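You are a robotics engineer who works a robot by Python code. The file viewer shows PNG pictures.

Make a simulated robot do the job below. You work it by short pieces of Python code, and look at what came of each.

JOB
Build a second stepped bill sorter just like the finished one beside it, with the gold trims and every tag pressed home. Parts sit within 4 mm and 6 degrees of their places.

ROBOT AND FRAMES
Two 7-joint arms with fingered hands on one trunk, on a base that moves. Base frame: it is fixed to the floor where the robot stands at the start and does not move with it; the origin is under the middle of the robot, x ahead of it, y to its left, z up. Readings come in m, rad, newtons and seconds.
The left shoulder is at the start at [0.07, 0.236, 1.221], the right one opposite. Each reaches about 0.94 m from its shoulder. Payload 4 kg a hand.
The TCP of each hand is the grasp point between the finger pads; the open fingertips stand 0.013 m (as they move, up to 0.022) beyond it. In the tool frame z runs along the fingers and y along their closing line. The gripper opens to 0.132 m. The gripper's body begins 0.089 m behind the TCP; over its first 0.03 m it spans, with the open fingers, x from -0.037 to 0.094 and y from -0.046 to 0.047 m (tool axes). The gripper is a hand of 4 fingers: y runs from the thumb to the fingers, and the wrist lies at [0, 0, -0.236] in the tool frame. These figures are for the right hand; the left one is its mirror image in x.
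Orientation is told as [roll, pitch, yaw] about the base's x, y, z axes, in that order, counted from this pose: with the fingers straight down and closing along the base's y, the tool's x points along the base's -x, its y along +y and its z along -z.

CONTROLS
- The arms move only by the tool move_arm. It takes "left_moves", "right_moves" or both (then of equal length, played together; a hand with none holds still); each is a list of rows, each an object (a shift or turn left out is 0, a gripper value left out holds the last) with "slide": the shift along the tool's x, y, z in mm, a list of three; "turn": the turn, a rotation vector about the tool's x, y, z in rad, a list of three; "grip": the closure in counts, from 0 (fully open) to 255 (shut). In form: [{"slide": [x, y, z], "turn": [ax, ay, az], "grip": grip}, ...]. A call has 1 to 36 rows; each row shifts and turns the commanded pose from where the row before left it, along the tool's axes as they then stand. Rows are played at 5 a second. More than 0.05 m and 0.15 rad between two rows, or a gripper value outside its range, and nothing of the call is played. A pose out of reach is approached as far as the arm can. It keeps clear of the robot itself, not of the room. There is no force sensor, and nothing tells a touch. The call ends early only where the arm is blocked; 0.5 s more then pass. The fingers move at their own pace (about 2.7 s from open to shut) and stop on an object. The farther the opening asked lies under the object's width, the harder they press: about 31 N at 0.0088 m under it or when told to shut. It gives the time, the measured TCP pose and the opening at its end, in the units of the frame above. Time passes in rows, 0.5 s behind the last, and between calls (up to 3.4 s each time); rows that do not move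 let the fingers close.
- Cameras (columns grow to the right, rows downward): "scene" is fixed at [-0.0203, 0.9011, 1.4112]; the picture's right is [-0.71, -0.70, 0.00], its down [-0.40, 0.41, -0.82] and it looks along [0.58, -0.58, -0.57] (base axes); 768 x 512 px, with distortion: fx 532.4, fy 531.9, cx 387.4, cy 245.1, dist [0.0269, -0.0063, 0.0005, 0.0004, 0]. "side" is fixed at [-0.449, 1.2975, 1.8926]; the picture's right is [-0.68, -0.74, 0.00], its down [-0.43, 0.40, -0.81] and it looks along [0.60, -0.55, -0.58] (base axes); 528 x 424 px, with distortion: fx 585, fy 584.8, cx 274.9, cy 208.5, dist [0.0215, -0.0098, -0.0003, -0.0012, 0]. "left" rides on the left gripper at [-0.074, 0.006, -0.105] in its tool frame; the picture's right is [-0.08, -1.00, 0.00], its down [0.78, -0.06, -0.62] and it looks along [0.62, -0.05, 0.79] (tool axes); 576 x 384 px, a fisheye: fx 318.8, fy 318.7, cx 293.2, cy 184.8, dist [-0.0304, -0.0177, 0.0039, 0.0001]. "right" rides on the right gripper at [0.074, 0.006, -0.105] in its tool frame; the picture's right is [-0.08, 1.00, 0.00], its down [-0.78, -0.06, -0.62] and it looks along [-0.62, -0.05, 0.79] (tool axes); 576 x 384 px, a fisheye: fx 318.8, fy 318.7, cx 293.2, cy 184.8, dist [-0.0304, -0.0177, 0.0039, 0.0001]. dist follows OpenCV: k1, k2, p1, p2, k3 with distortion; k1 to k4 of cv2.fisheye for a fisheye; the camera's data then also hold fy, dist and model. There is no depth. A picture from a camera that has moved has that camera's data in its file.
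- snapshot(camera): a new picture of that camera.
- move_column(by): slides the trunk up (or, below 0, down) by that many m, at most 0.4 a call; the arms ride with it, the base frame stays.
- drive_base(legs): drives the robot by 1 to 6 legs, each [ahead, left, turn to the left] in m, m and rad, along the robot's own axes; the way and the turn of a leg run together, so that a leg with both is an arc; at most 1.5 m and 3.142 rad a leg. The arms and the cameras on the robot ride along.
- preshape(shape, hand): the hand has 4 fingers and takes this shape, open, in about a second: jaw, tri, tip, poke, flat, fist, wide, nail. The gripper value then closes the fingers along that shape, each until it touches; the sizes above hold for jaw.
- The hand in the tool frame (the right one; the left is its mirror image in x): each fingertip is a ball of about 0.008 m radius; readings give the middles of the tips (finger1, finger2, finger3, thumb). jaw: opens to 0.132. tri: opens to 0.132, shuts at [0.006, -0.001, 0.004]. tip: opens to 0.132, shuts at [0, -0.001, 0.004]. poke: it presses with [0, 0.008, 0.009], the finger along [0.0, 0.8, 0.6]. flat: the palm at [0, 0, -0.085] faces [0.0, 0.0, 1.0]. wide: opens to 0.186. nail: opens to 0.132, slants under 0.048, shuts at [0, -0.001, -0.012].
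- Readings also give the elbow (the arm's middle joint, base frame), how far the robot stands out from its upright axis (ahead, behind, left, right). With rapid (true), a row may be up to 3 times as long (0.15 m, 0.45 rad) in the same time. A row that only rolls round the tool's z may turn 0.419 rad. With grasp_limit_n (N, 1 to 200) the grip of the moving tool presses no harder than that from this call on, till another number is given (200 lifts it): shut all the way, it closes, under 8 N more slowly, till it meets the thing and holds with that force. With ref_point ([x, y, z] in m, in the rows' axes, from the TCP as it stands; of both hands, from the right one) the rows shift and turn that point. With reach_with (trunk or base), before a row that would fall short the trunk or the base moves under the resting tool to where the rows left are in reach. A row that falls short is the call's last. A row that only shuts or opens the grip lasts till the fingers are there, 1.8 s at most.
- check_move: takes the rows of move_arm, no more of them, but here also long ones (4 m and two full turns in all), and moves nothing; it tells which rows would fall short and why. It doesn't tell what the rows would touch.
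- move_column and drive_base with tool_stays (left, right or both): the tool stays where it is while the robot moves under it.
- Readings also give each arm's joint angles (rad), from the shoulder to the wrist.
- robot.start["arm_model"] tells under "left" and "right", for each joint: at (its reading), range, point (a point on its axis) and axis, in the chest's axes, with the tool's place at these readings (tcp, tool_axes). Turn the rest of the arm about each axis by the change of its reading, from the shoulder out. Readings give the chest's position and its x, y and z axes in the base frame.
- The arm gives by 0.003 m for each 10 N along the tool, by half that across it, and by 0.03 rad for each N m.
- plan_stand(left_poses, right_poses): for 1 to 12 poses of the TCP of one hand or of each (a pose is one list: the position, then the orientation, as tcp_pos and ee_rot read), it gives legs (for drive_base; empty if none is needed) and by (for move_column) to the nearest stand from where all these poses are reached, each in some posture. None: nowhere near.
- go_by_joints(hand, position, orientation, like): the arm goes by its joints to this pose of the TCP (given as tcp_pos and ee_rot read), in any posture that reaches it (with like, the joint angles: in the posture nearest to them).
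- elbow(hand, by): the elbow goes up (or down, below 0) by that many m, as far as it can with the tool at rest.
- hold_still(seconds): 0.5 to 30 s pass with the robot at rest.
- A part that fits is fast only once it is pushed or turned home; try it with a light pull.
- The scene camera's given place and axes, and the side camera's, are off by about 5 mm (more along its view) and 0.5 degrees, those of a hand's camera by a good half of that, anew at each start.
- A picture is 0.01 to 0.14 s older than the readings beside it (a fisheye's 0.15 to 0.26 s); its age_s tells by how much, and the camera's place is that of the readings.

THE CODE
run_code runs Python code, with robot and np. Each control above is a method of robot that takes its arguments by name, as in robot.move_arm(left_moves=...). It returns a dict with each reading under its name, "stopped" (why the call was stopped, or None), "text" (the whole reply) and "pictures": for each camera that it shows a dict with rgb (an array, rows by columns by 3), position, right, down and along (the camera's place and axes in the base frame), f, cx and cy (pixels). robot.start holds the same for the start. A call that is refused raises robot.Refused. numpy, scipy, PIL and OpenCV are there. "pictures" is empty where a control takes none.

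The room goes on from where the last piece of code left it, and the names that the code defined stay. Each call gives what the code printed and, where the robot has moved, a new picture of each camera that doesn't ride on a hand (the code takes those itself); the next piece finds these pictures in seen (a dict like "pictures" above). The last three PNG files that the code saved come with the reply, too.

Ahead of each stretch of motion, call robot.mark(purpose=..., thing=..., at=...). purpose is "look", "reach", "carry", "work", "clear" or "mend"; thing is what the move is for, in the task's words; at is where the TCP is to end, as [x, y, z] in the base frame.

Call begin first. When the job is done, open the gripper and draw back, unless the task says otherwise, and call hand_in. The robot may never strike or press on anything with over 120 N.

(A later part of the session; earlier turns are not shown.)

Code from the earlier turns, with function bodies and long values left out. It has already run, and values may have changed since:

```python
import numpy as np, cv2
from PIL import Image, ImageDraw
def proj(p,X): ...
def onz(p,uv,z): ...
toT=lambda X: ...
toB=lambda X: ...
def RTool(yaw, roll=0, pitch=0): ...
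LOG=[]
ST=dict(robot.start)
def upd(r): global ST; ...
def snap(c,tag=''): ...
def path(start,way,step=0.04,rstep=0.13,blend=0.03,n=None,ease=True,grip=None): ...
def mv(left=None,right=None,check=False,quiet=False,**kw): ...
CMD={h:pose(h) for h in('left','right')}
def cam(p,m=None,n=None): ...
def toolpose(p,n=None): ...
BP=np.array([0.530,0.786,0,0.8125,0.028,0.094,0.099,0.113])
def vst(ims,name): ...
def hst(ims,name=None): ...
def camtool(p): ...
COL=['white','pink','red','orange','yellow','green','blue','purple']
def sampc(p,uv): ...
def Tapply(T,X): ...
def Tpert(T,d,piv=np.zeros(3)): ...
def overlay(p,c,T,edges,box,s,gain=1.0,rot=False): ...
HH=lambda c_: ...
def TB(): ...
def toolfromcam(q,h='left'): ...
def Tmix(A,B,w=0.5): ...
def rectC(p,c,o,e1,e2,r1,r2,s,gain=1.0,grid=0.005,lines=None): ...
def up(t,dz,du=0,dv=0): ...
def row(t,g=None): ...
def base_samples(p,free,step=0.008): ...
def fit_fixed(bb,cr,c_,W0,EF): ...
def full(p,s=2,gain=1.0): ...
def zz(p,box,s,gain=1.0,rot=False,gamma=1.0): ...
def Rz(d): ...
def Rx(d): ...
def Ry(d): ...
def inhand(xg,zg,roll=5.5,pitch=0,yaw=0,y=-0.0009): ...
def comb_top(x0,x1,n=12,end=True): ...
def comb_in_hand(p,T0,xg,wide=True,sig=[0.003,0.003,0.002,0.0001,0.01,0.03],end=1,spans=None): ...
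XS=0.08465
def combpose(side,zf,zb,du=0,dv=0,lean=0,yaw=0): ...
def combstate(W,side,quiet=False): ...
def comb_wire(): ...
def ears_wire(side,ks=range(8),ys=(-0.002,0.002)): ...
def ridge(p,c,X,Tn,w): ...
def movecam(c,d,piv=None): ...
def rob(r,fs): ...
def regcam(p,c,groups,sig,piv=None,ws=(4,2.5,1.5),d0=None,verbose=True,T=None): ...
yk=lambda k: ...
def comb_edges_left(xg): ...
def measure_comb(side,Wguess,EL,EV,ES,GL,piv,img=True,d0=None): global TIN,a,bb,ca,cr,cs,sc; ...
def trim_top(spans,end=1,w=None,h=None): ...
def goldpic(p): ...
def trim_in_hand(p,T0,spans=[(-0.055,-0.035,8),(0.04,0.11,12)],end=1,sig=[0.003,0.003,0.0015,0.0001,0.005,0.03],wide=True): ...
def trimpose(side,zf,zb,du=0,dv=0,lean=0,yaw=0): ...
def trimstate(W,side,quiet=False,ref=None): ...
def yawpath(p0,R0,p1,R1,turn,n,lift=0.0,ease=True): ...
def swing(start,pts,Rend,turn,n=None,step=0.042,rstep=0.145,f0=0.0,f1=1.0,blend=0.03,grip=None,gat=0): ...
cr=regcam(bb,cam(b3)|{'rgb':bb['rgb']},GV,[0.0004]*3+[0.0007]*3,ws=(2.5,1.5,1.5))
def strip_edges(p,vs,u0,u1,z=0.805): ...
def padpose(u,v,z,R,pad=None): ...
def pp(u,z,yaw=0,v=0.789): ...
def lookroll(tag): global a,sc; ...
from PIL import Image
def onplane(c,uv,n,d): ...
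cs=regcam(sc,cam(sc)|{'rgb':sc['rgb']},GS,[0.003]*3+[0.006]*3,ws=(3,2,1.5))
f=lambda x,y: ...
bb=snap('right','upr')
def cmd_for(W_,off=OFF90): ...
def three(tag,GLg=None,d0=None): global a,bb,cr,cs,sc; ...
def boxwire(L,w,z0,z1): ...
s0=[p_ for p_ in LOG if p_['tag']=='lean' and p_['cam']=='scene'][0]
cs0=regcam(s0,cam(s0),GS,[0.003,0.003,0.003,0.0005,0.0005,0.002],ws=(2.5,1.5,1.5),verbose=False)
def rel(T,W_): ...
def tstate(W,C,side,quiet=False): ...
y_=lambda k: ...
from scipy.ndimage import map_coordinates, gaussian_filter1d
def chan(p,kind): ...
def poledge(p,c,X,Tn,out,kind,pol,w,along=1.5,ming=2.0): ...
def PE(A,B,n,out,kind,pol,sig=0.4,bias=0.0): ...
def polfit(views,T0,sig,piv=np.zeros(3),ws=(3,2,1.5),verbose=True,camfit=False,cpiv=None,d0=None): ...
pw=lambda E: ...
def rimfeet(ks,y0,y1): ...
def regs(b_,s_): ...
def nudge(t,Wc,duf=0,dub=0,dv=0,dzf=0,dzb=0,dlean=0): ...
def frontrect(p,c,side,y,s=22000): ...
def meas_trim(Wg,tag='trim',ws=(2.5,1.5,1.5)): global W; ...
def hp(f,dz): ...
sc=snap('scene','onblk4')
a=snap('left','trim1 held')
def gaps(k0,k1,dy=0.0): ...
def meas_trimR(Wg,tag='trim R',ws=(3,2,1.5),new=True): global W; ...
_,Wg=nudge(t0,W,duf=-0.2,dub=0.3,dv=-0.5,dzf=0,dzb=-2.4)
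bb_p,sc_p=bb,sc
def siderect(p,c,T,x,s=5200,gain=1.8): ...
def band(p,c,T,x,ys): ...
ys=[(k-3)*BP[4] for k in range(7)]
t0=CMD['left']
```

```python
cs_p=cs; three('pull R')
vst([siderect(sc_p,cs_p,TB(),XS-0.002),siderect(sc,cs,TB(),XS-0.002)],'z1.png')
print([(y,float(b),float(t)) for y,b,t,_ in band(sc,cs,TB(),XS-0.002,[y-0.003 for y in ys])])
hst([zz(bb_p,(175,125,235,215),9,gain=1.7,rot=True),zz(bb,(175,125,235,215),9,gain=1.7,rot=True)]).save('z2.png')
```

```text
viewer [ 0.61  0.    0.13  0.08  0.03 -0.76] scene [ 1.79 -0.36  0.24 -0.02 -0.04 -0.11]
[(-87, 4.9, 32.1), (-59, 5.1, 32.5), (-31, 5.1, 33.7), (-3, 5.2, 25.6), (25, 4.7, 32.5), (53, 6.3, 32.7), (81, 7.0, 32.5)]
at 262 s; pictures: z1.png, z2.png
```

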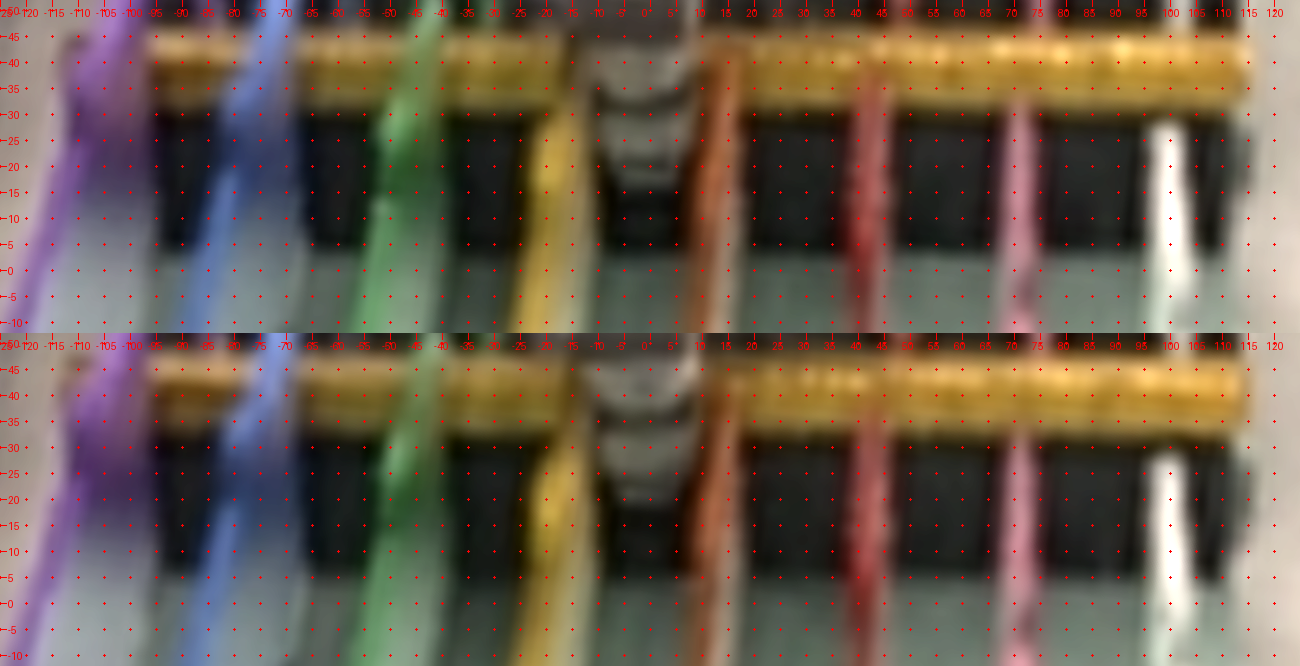

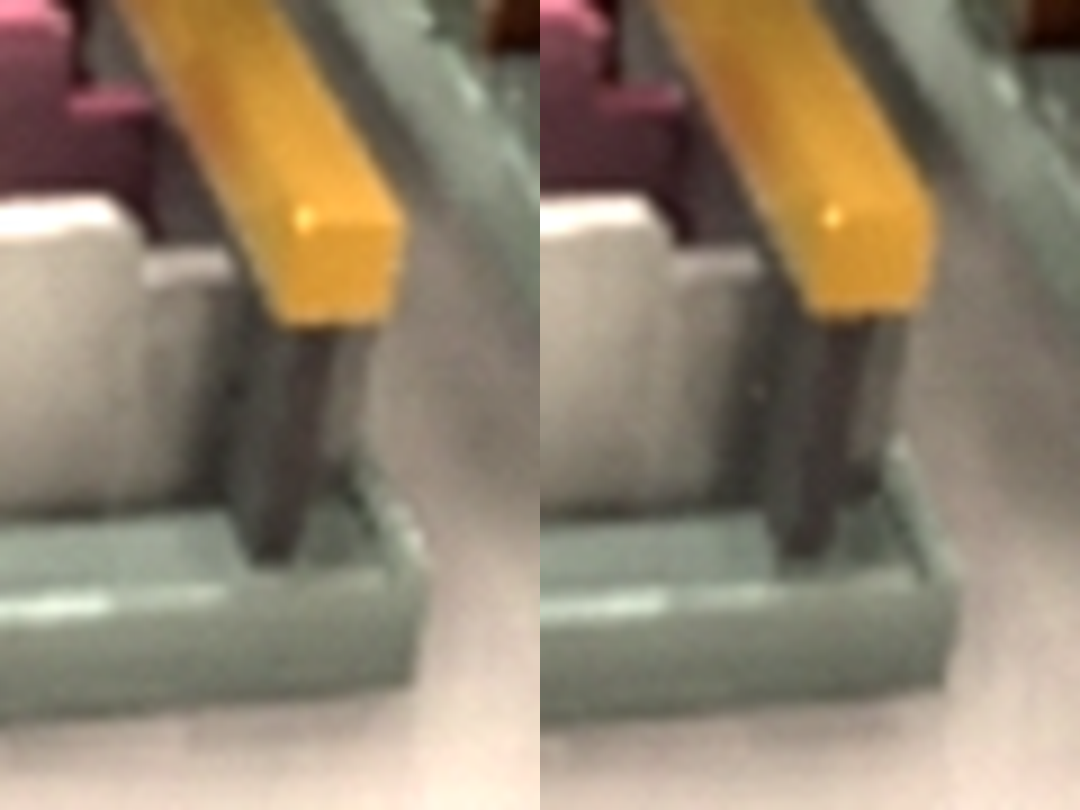

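```python
ids=[p_['id'] for p_ in LOG if p_['cam']=='left' and p_['id']>=141 and toT(np.array(p_['st']['left_tcp_pos']))[0]<0.2]
print([(i,LOG[i]['tag']) for i in ids])
def rt(i,r1,r2,z=0.822,s=3000): 
    I=rectC(LOG[i],cam(LOG[i]),(0,0,z),(1,0,0),(0,1,0),r1,r2,s,grid=0.01); ImageDraw.Draw(I).text((30,25),str(i),fill=(0,0,255)); return I
tg={LOG[i]['tag']:i for i in ids}
hst([rt(i,(0.08,0.20),(0.64,0.94)) for i in (96,141,tg['l'],tg['hop1'])]).save('z1.png')
hst([rt(i,(-0.17,0.05),(0.60,0.87),s=2600) for i in (112,tg['hov2'],tg['pre1'])]).save('z2.png')
```

```text
[(141, 'pads hover'), (143, 'pads over trim 2'), (145, 'after roll'), (147, 'mid roll'), (149, 'mid roll 2'), (151, 'roll 3'), (153, 'roll 4'), (155, 'roll 5'), (158, 'l'), (160, 'hov2'), (161, 'pre2'), (162, 'pre3'), (163, 'hop2'), (164, 'onblk'), (165, 'onblk2'), (168, 'deep2'), (206, 'left trim done'), (209, 'pre1'), (210, 'hop1'), (212, 'onblk3'), (213, 'onblk4'), (215, 'trim1 held')]
at 262 s; pictures: z1.png, z2.png
```

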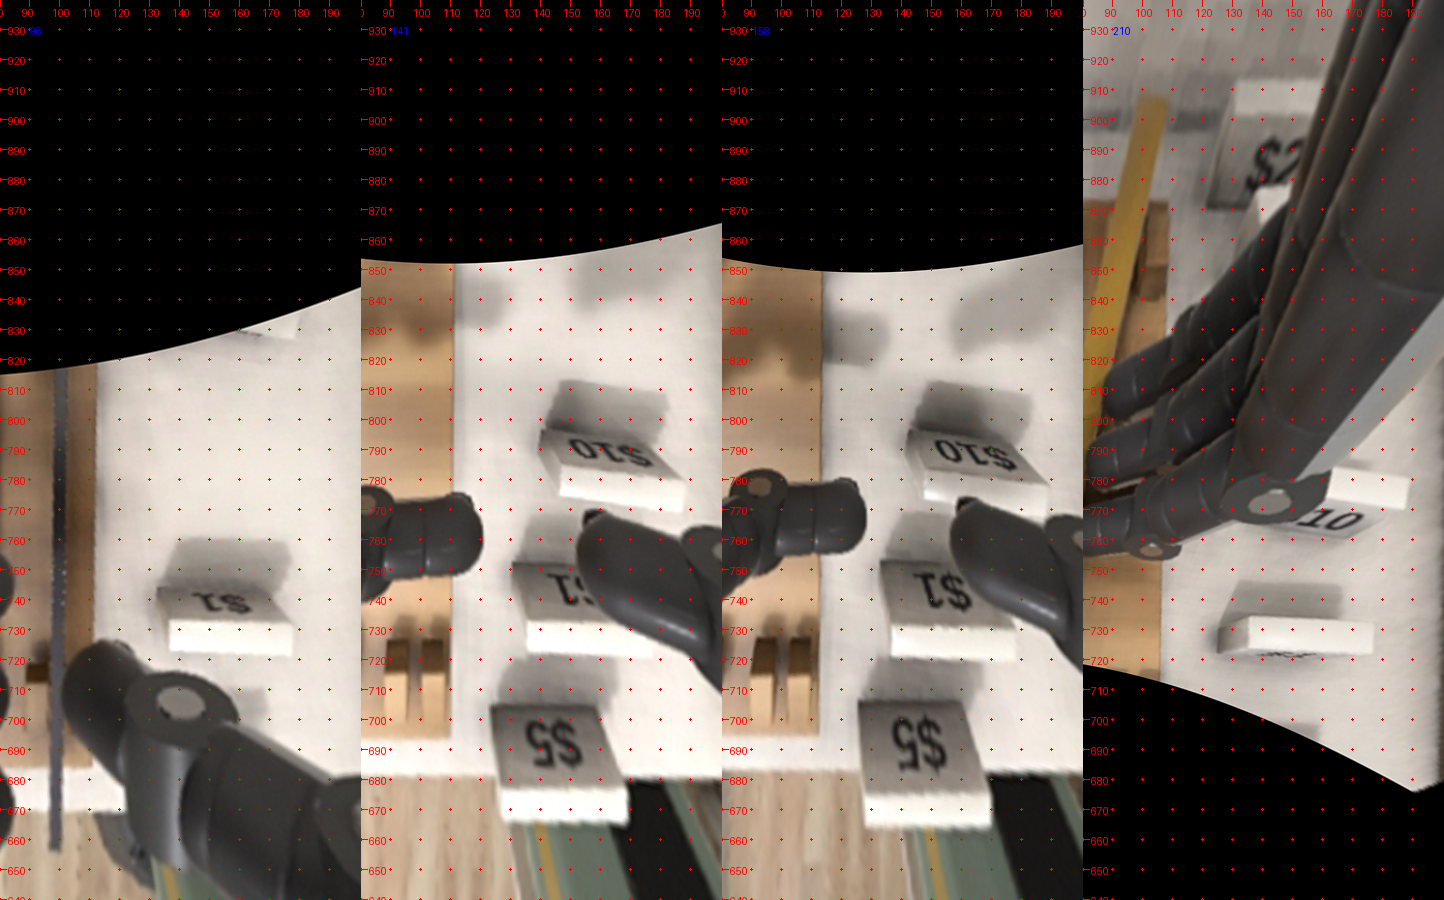

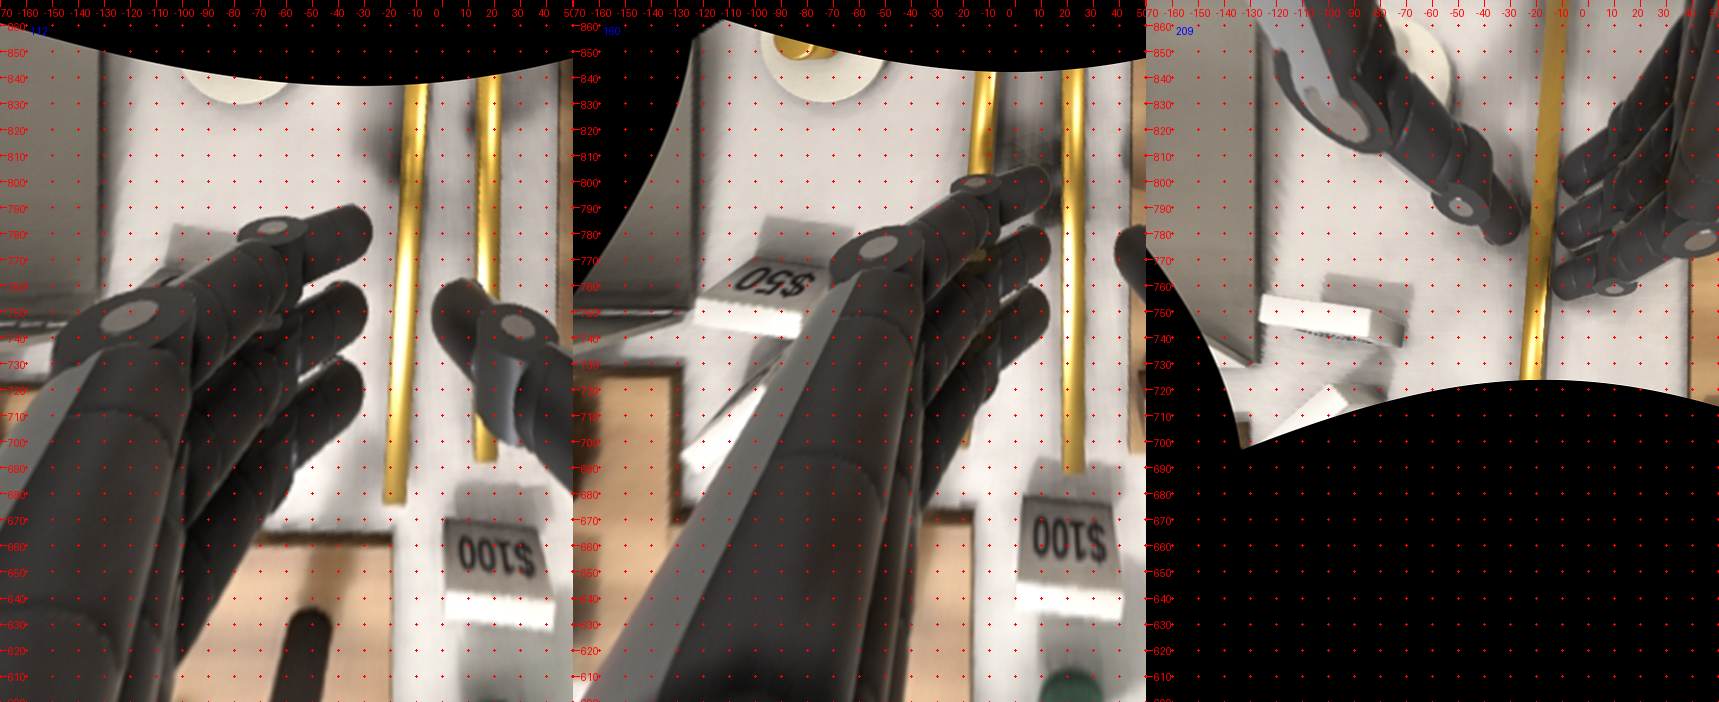

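```python
sids=[6,102,116,121,124,140,len(LOG)-1]
print([(i,LOG[i]['cam'],LOG[i]['tag']) for i in sids])
ims=[zz(LOG[i],(190,280,400,380),3,gain=1.3) for i in sids]
vst([hst(ims[:2]),hst(ims[2:4]),hst([ims[4],ims[6]])],'z1.png')
hst([rt(i,(0.08,0.22),(0.80,0.94),s=3000) for i in (206,163,123)]).save('z2.png')
hst([rt(i,(-0.17,-0.04),(0.64,0.80),s=3200) for i in (206,163,168)]).save('z3.png')
```

```text
[(6, 'scene', 'stand'), (102, 'scene', 'comb A hover'), (116, 'scene', 'trim 2 pregrasp'), (121, 'scene', 'trim hover'), (124, 'scene', 'over comb B'), (140, 'scene', 'trims'), (239, 'scene', 'pull R')]
at 262 s; pictures: z1.png, z2.png, z3.png
```

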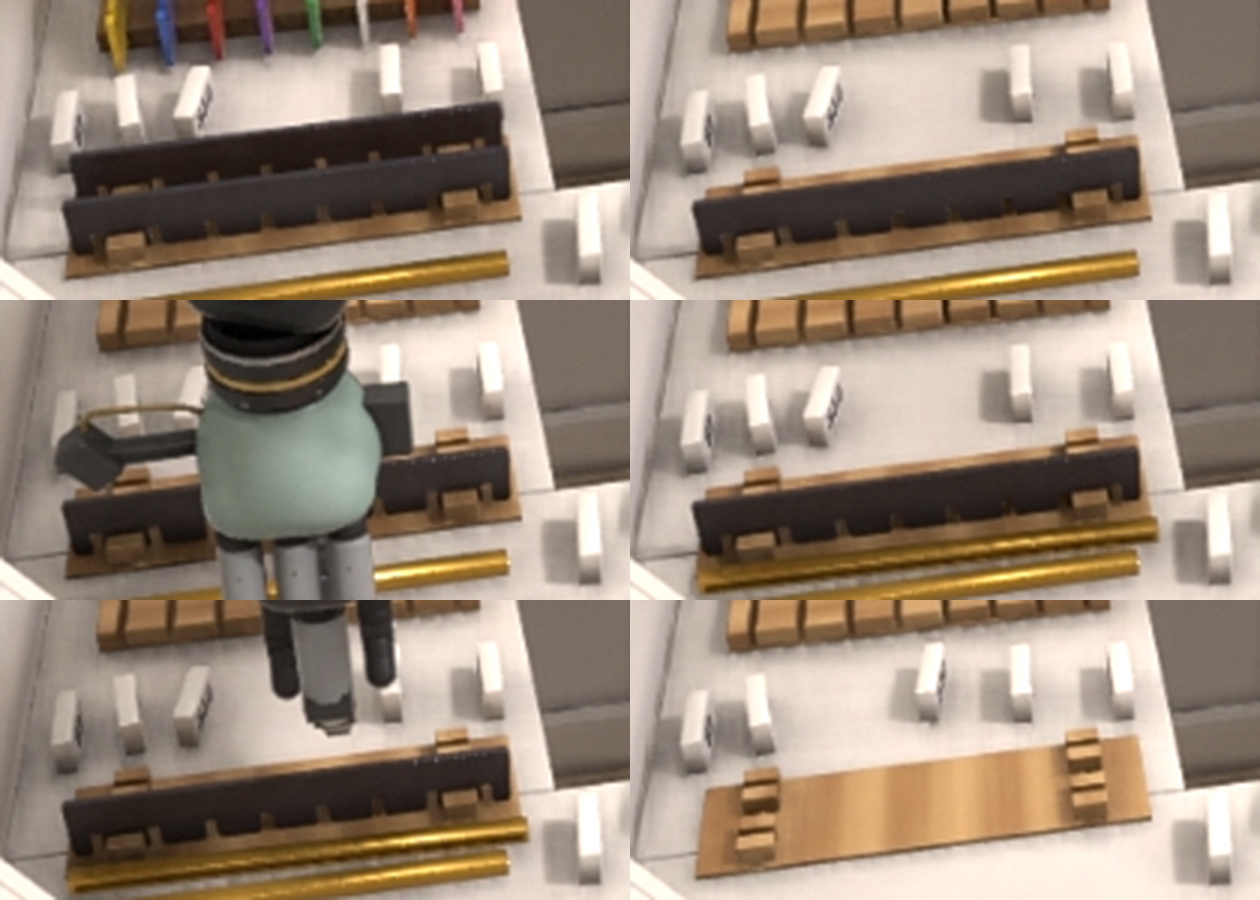

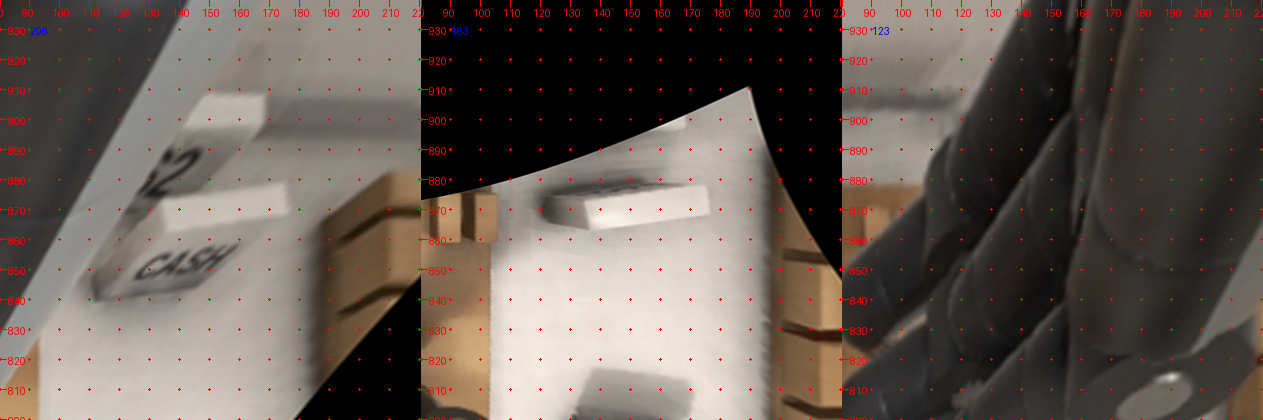

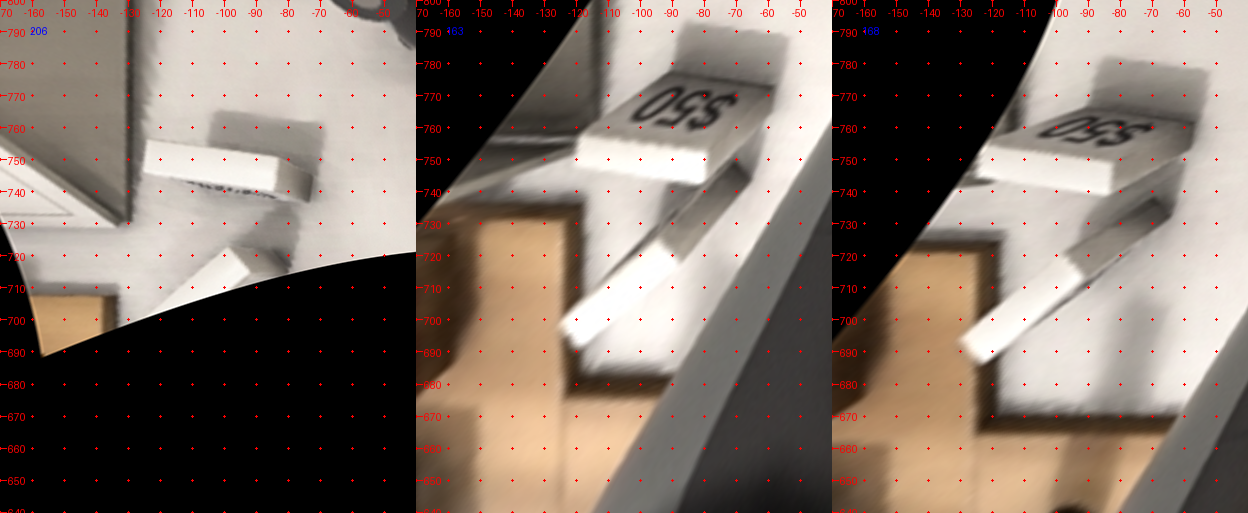

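```python
t0=CMD['left']
t1=(t0[0]+[0,0.0,-0.0075],t0[1]); t2=up(t1,0.0025)
r=mv(left=[row(up(t0,-0.004)),row(t1),row(t2)])
UP=(np.array([0.585,0.775,0.935]),RTool(270,2,-2))
robot.mark(purpose='clear',thing='gold trim',at=list(toB(UP[0])))
sq=[row(t2,221)]+path(t2,[(t2[0]+[0.0005,0,0.045],t2[1]),UP],blend=0.02,step=0.035)
r=mv(left=sq)
robot.mark(purpose='reach',thing='$100 tag',at=list(toB(np.array([0.021,0.638,0.821]))))
r=upd(robot.preshape(shape='tip',hand='left')); print(ST['left_fingertips'],ST['left_finger_gap'])
```

```text
left T [0.6161 0.7859 0.8528] rpyT [  5.16  -0.74 -90.42] gap 0.0053 q [1.574, 0.192, -1.963, 1.162, -1.121, 0.18, 1.449] elb [0.34 0.69 1.26]
   err mm [-1.1 -0.6  0.1] deg [-0.07 -0.12  0.36] rows 3 t 263.1
left T [0.5845 0.7749 0.9339] rpyT [  2.18   1.83 -89.62] gap 0.017 q [1.766, 0.279, -1.962, 1.422, -1.227, 0.199, 1.6] elb [0.3  0.7  1.32]
   err mm [-0.5 -0.1 -1.1] deg [-0.16 -0.18  0.31] rows 5 t 265.4
[[-0.0226, 0.0986, -0.0085], [-0.0001, 0.0733, 0.0054], [0.0231, 0.0988, -0.0094], [-0.0005, -0.0728, 0.0053]] 0.1321
at 266 s; pictures: scene, side
```

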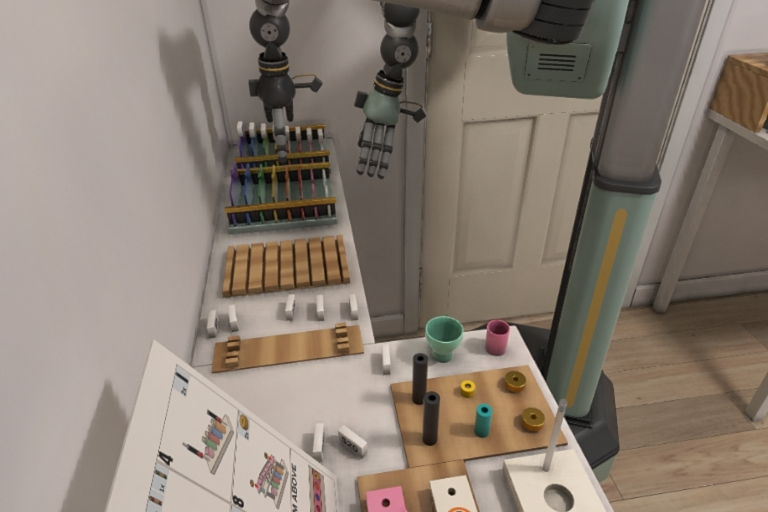

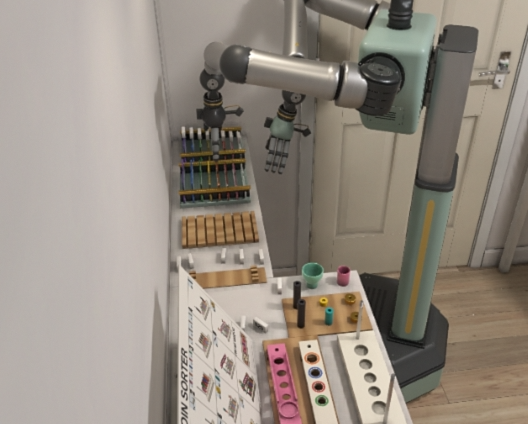

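```python
three('trims done'); aT,bbT,scT,crT,csT=a,bb,sc,cr,cs
vst([siderect(sc,cs,TB(),XS-0.002),siderect(sc,cs,TB(),-XS-0.002)],'z1.png')
zz(a,(0,0,576,384),2,gain=1.2).save('z2.png'); zz(bb,(150,120,440,310),4,rot=True,gain=1.3).save('z3.png')
print([(y,float(b),float(t)) for y,b,t,_ in band(sc,cs,TB(),XS-0.002,[y-0.003 for y in ys])])
print(COL,[round(0.8055+HH(c_),4) for c_ in COL] if not isinstance(COL,dict) else '')
```

```text
viewer [ 0.22 -0.36  0.42  0.06  0.06 -0.3 ] scene [ 1.41 -0.4   0.64 -0.03 -0.04  0.01]
[(-87, 2.9, 31.5), (-59, 2.9, 31.7), (-31, 2.9, 31.7), (-3, 2.8, 31.6), (25, 3.1, 31.6), (53, 4.2, 32.4), (81, 4.8, 30.0)]
['white', 'pink', 'red', 'orange', 'yellow', 'green', 'blue', 'purple'] [0.8464, 0.8515, 0.8565, 0.8616, 0.8667, 0.8718, 0.8768, 0.8819]
at 266 s; pictures: z1.png, z2.png, z3.png
```

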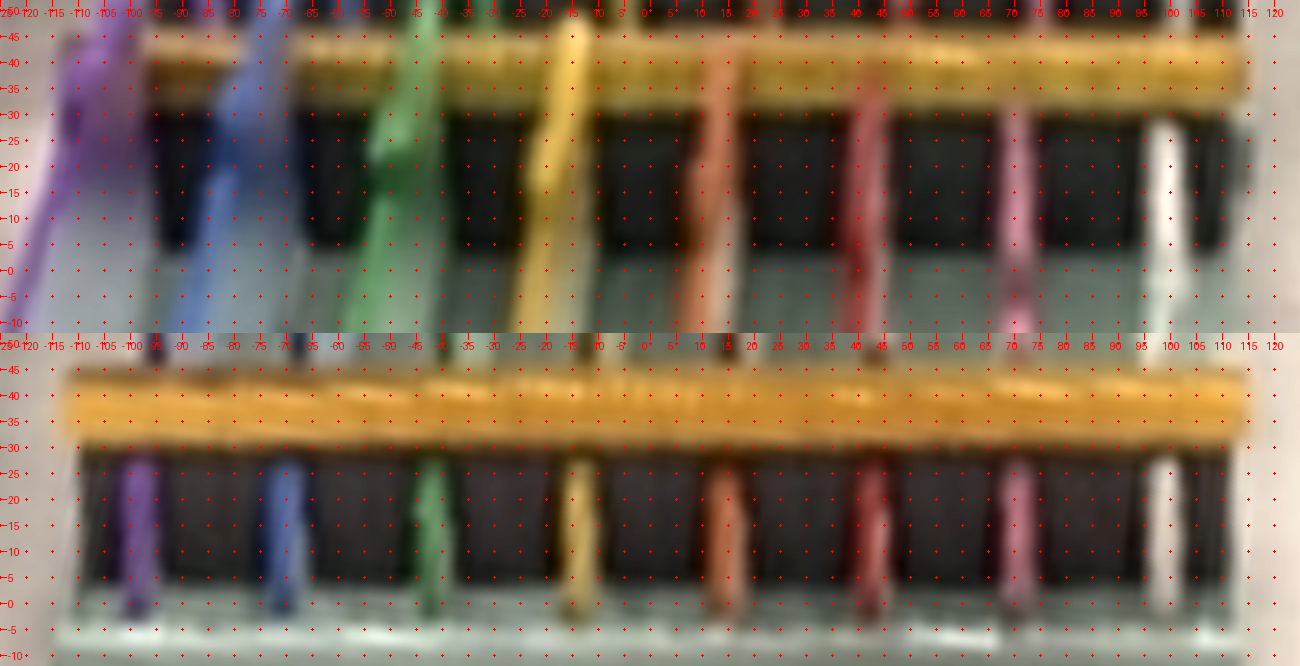

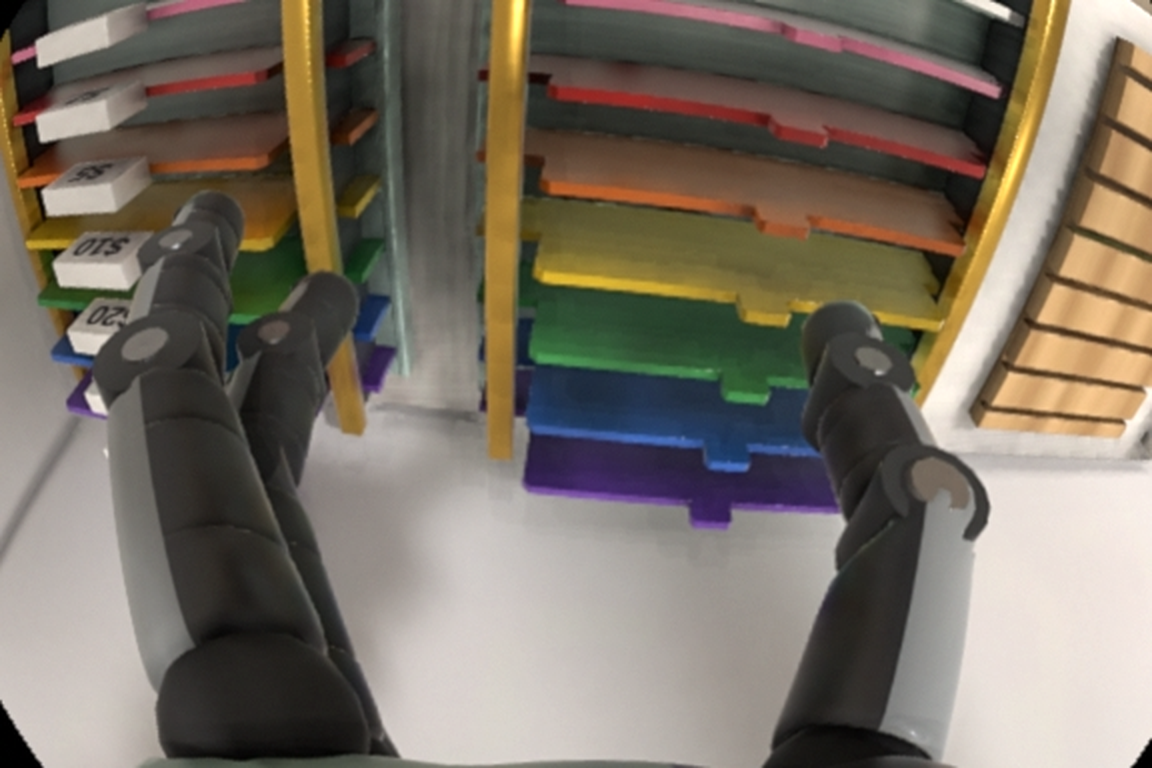

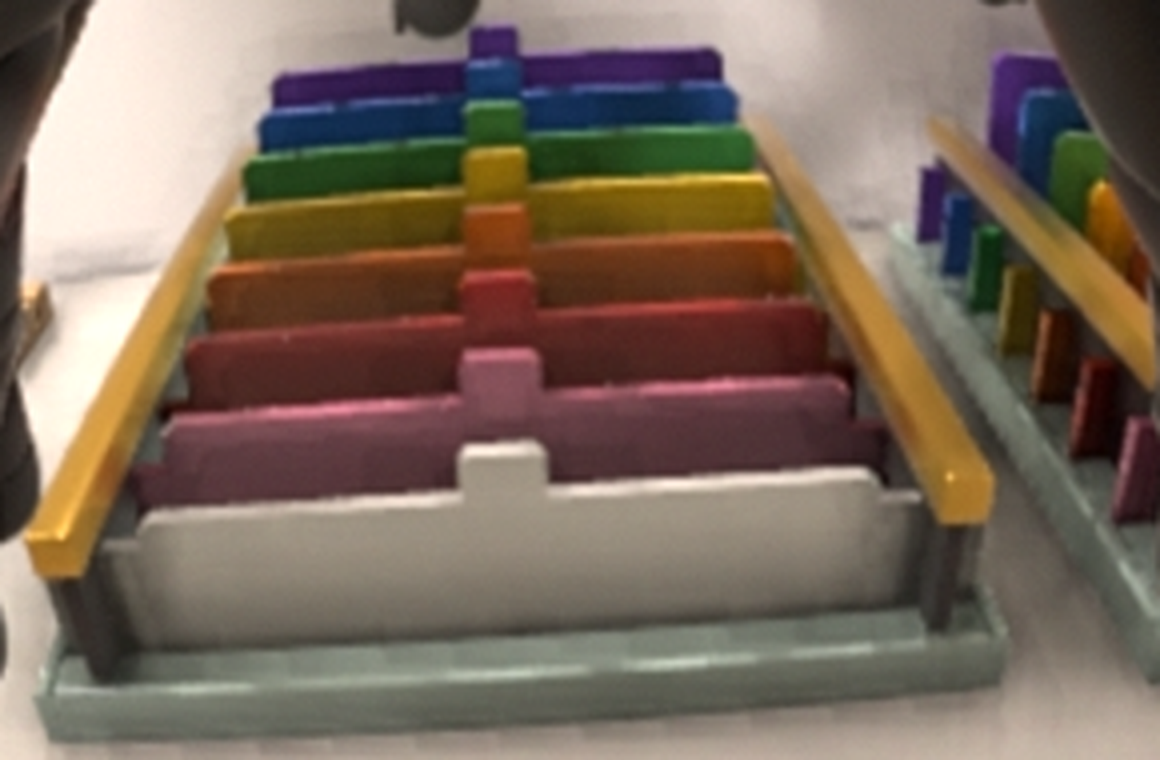

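```python
TL,TT,THH=0.0415,0.0107,0.022
TAGS={'$100':(0.0205,0.638,-5),'$50':(-0.104,0.748,-7),'$20':(-0.111,0.705,42),'$10':(0.166,0.777,-7),'$5':(0.147,0.671,-1),'$2':(0.148,0.903,1),'$1':(0.156,0.728,-2),'CASH':(0.155,0.871,7.5)}
def tagpose(u,v,yaw,z=0.80): return (np.array([u,v,z]),Rz(yaw))
PB=np.array([0,-0.0005,0.005])   # middle between the two tips, tool frame
def grip_pose(Wt,pitch=0,lean=0,zg=0.0165):
    R=Wt[1]@Rx(pitch)@RTool(270,0,-lean); return (Tapply(Wt,np.array([0,0,zg]))-R@PB,R)
Wt=tagpose(*TAGS['$100']); Gp=grip_pose(Wt,8,0); HV=up(Gp,0.030,0.002,0.001)
t0=CMD['left']
sq=path(t0,[(np.array([0.33,0.745,0.925]),Tmix(t0,HV,0.4)[1]),(np.array([0.045,0.645,0.888]),HV[1]),HV],blend=0.03,step=0.043,grip=153)
print(len(sq)); r=mv(left=sq,grasp_limit_n=20); print(ST['left_fingertips'])
```

```text
16
left T [0.0236 0.637  0.8487] rpyT [  0.11   7.73 -94.72] gap 0.0526 q [1.513, 2.059, -1.96, 2.21, -1.066, -0.293, 0.426] elb [-0.13  0.38  1.27]
   err mm [ 0.6 -1.2 -2.8] deg [-0.27 -0.09  0.27] rows 16 t 270.6
[[-0.0228, 0.1022, -0.0122], [0.0003, 0.0338, 0.0043], [0.0228, 0.1002, -0.0096], [0.0004, -0.0363, 0.0041]]
at 271 s; pictures: scene, side
```

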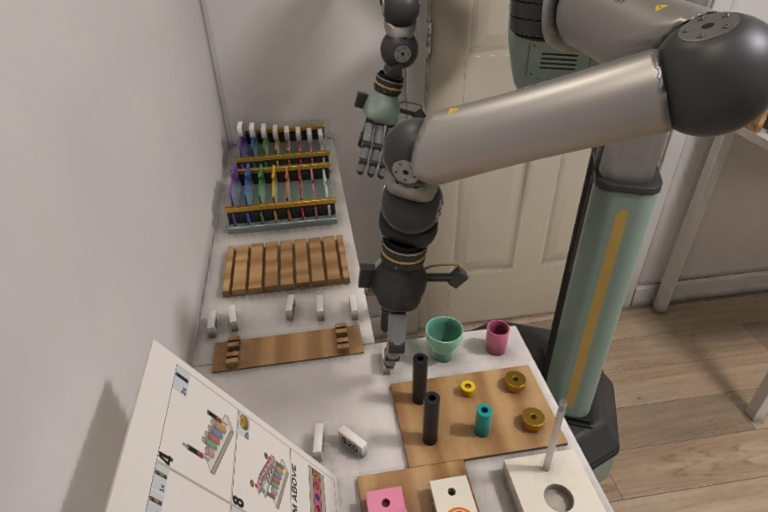

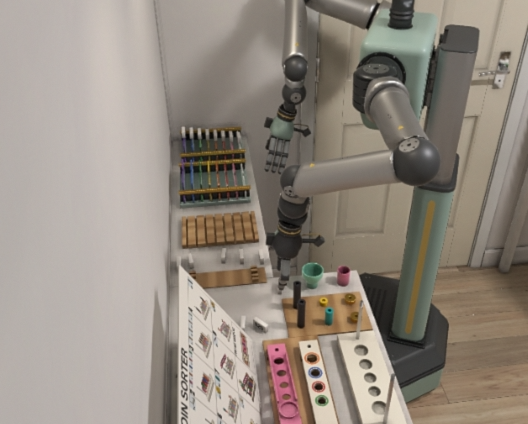

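```python
def tagwire(L=None,T=None,H=None): return boxwire((L or TL)/2,T or TT,0,H or THH)
a=snap('left','$100 hover'); tp=toolpose(a); print(tp[0]); tips=Tapply(tp,np.array(ST['left_fingertips'])); print(tips)
hst([overlay(a,cam(a),Wt,tagwire(),(180,60,420,240),4,1.0),zz(a,(0,0,576,384),1.2)]).save('z1.png')
```

```text
[0.0213 0.6359 0.8474]
[[ 0.1211  0.6031  0.8565]
 [ 0.0551  0.6339  0.8432]
 [ 0.123   0.6487  0.86  ]
 [-0.0147  0.64    0.8433]]
at 271 s; pictures: z1.png
```

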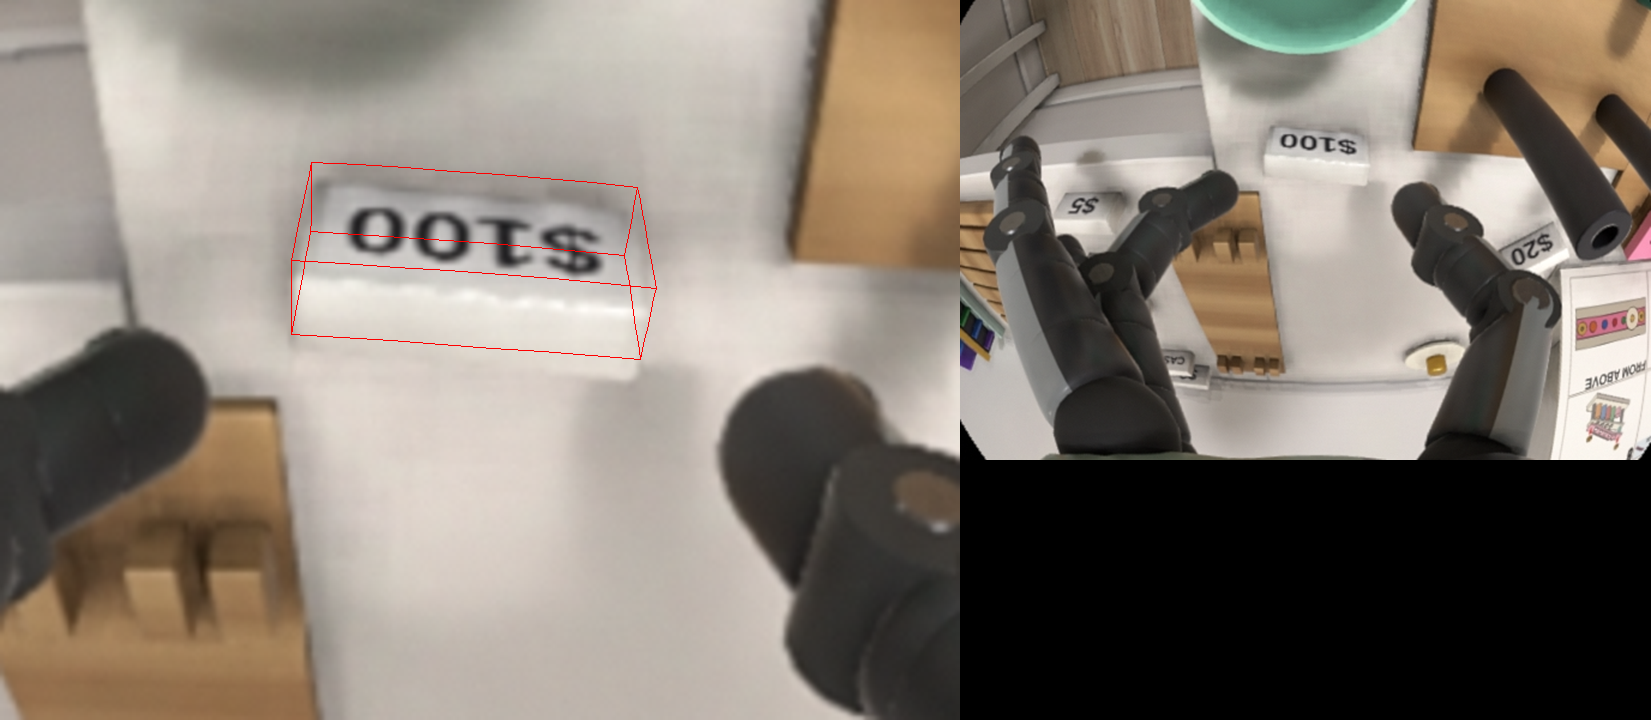

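```python
import inspect
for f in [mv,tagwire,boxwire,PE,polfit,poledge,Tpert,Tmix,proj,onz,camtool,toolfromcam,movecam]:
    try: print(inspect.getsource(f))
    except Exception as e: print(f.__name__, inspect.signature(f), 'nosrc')
a=snap('left','hover100'); sc=snap('scene','hover100'); sd=snap('side','hover100'); bb=snap('right','hover100')
Image.fromarray(a['rgb']).resize((1152,768),Image.LANCZOS).save('z1.png')
Image.fromarray(sc['rgb']).resize((1536,1024),Image.LANCZOS).save('z2.png')
Image.fromarray(bb['rgb']).rotate(180).resize((1152,768),Image.LANCZOS).save('z3.png')
print(ST['left_fingertips'],ST['left_finger_gap'])
```

```text
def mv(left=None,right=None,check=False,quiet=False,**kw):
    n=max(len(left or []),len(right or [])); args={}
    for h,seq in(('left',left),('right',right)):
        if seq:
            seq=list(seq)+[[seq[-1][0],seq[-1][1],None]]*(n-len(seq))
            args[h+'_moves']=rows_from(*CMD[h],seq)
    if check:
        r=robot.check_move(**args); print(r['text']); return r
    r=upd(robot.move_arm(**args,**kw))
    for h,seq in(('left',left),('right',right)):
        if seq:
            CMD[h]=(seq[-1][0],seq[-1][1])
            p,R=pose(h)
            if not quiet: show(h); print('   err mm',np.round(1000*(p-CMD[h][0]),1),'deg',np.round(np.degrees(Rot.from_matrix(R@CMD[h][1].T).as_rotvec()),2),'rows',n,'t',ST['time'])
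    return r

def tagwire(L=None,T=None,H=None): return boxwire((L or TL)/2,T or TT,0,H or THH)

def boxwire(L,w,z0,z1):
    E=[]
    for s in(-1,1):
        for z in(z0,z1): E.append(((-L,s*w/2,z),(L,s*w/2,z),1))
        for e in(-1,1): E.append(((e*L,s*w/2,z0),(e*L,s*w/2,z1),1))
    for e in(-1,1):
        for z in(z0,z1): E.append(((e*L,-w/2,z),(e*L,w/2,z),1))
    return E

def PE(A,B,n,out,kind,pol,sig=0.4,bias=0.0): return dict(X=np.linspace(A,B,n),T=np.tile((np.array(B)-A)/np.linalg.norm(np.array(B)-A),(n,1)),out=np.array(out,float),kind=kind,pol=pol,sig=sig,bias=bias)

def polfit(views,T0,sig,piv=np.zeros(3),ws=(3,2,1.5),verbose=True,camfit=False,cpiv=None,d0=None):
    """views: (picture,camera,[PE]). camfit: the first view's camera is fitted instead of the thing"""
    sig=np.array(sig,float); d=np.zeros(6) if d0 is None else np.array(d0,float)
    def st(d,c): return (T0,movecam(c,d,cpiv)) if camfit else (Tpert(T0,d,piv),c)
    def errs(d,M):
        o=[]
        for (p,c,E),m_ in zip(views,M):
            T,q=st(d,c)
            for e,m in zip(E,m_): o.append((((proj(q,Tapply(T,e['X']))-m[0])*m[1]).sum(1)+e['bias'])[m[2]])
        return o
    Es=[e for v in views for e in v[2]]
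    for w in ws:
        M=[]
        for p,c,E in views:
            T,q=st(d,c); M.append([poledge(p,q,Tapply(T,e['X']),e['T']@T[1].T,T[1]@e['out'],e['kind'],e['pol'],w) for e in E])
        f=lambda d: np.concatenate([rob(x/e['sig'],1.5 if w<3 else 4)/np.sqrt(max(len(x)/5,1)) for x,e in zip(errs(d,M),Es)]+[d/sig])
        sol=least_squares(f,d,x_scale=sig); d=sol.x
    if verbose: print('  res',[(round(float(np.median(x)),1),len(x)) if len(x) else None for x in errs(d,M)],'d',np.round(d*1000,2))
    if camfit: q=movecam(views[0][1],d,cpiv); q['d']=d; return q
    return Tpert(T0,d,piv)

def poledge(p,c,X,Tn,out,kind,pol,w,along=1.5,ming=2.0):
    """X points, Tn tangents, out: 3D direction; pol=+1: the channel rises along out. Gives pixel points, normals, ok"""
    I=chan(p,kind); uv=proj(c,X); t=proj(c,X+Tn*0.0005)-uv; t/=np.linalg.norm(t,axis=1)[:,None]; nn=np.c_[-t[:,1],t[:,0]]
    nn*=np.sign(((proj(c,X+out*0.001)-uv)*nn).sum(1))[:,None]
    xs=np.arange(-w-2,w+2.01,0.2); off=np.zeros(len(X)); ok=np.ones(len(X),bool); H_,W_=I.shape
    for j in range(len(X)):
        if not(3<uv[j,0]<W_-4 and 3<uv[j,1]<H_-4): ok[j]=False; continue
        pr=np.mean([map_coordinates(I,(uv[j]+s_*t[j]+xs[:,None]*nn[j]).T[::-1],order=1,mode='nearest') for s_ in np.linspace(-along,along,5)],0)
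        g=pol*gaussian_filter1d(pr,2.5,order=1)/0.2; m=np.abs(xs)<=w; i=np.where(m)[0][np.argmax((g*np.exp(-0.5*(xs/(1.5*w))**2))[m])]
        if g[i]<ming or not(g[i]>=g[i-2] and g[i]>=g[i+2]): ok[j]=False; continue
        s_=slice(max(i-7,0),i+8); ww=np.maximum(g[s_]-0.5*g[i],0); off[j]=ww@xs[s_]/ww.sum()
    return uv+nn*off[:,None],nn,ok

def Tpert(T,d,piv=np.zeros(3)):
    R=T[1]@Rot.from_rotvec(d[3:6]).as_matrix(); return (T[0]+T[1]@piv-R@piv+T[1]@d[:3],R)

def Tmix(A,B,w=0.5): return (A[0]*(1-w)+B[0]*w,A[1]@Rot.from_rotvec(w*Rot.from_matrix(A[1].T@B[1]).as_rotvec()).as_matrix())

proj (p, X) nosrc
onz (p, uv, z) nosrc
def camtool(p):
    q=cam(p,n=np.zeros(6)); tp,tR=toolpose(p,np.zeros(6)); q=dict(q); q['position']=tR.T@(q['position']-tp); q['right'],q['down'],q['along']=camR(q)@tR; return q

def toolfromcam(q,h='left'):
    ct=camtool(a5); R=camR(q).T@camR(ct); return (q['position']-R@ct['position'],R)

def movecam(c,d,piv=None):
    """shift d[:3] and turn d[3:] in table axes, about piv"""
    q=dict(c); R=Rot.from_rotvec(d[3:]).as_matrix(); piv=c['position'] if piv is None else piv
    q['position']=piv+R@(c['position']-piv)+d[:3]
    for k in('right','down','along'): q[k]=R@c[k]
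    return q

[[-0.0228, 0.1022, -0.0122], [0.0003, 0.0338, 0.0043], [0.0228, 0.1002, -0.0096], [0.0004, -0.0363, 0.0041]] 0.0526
at 271 s; pictures: z1.png, z2.png, z3.png
```

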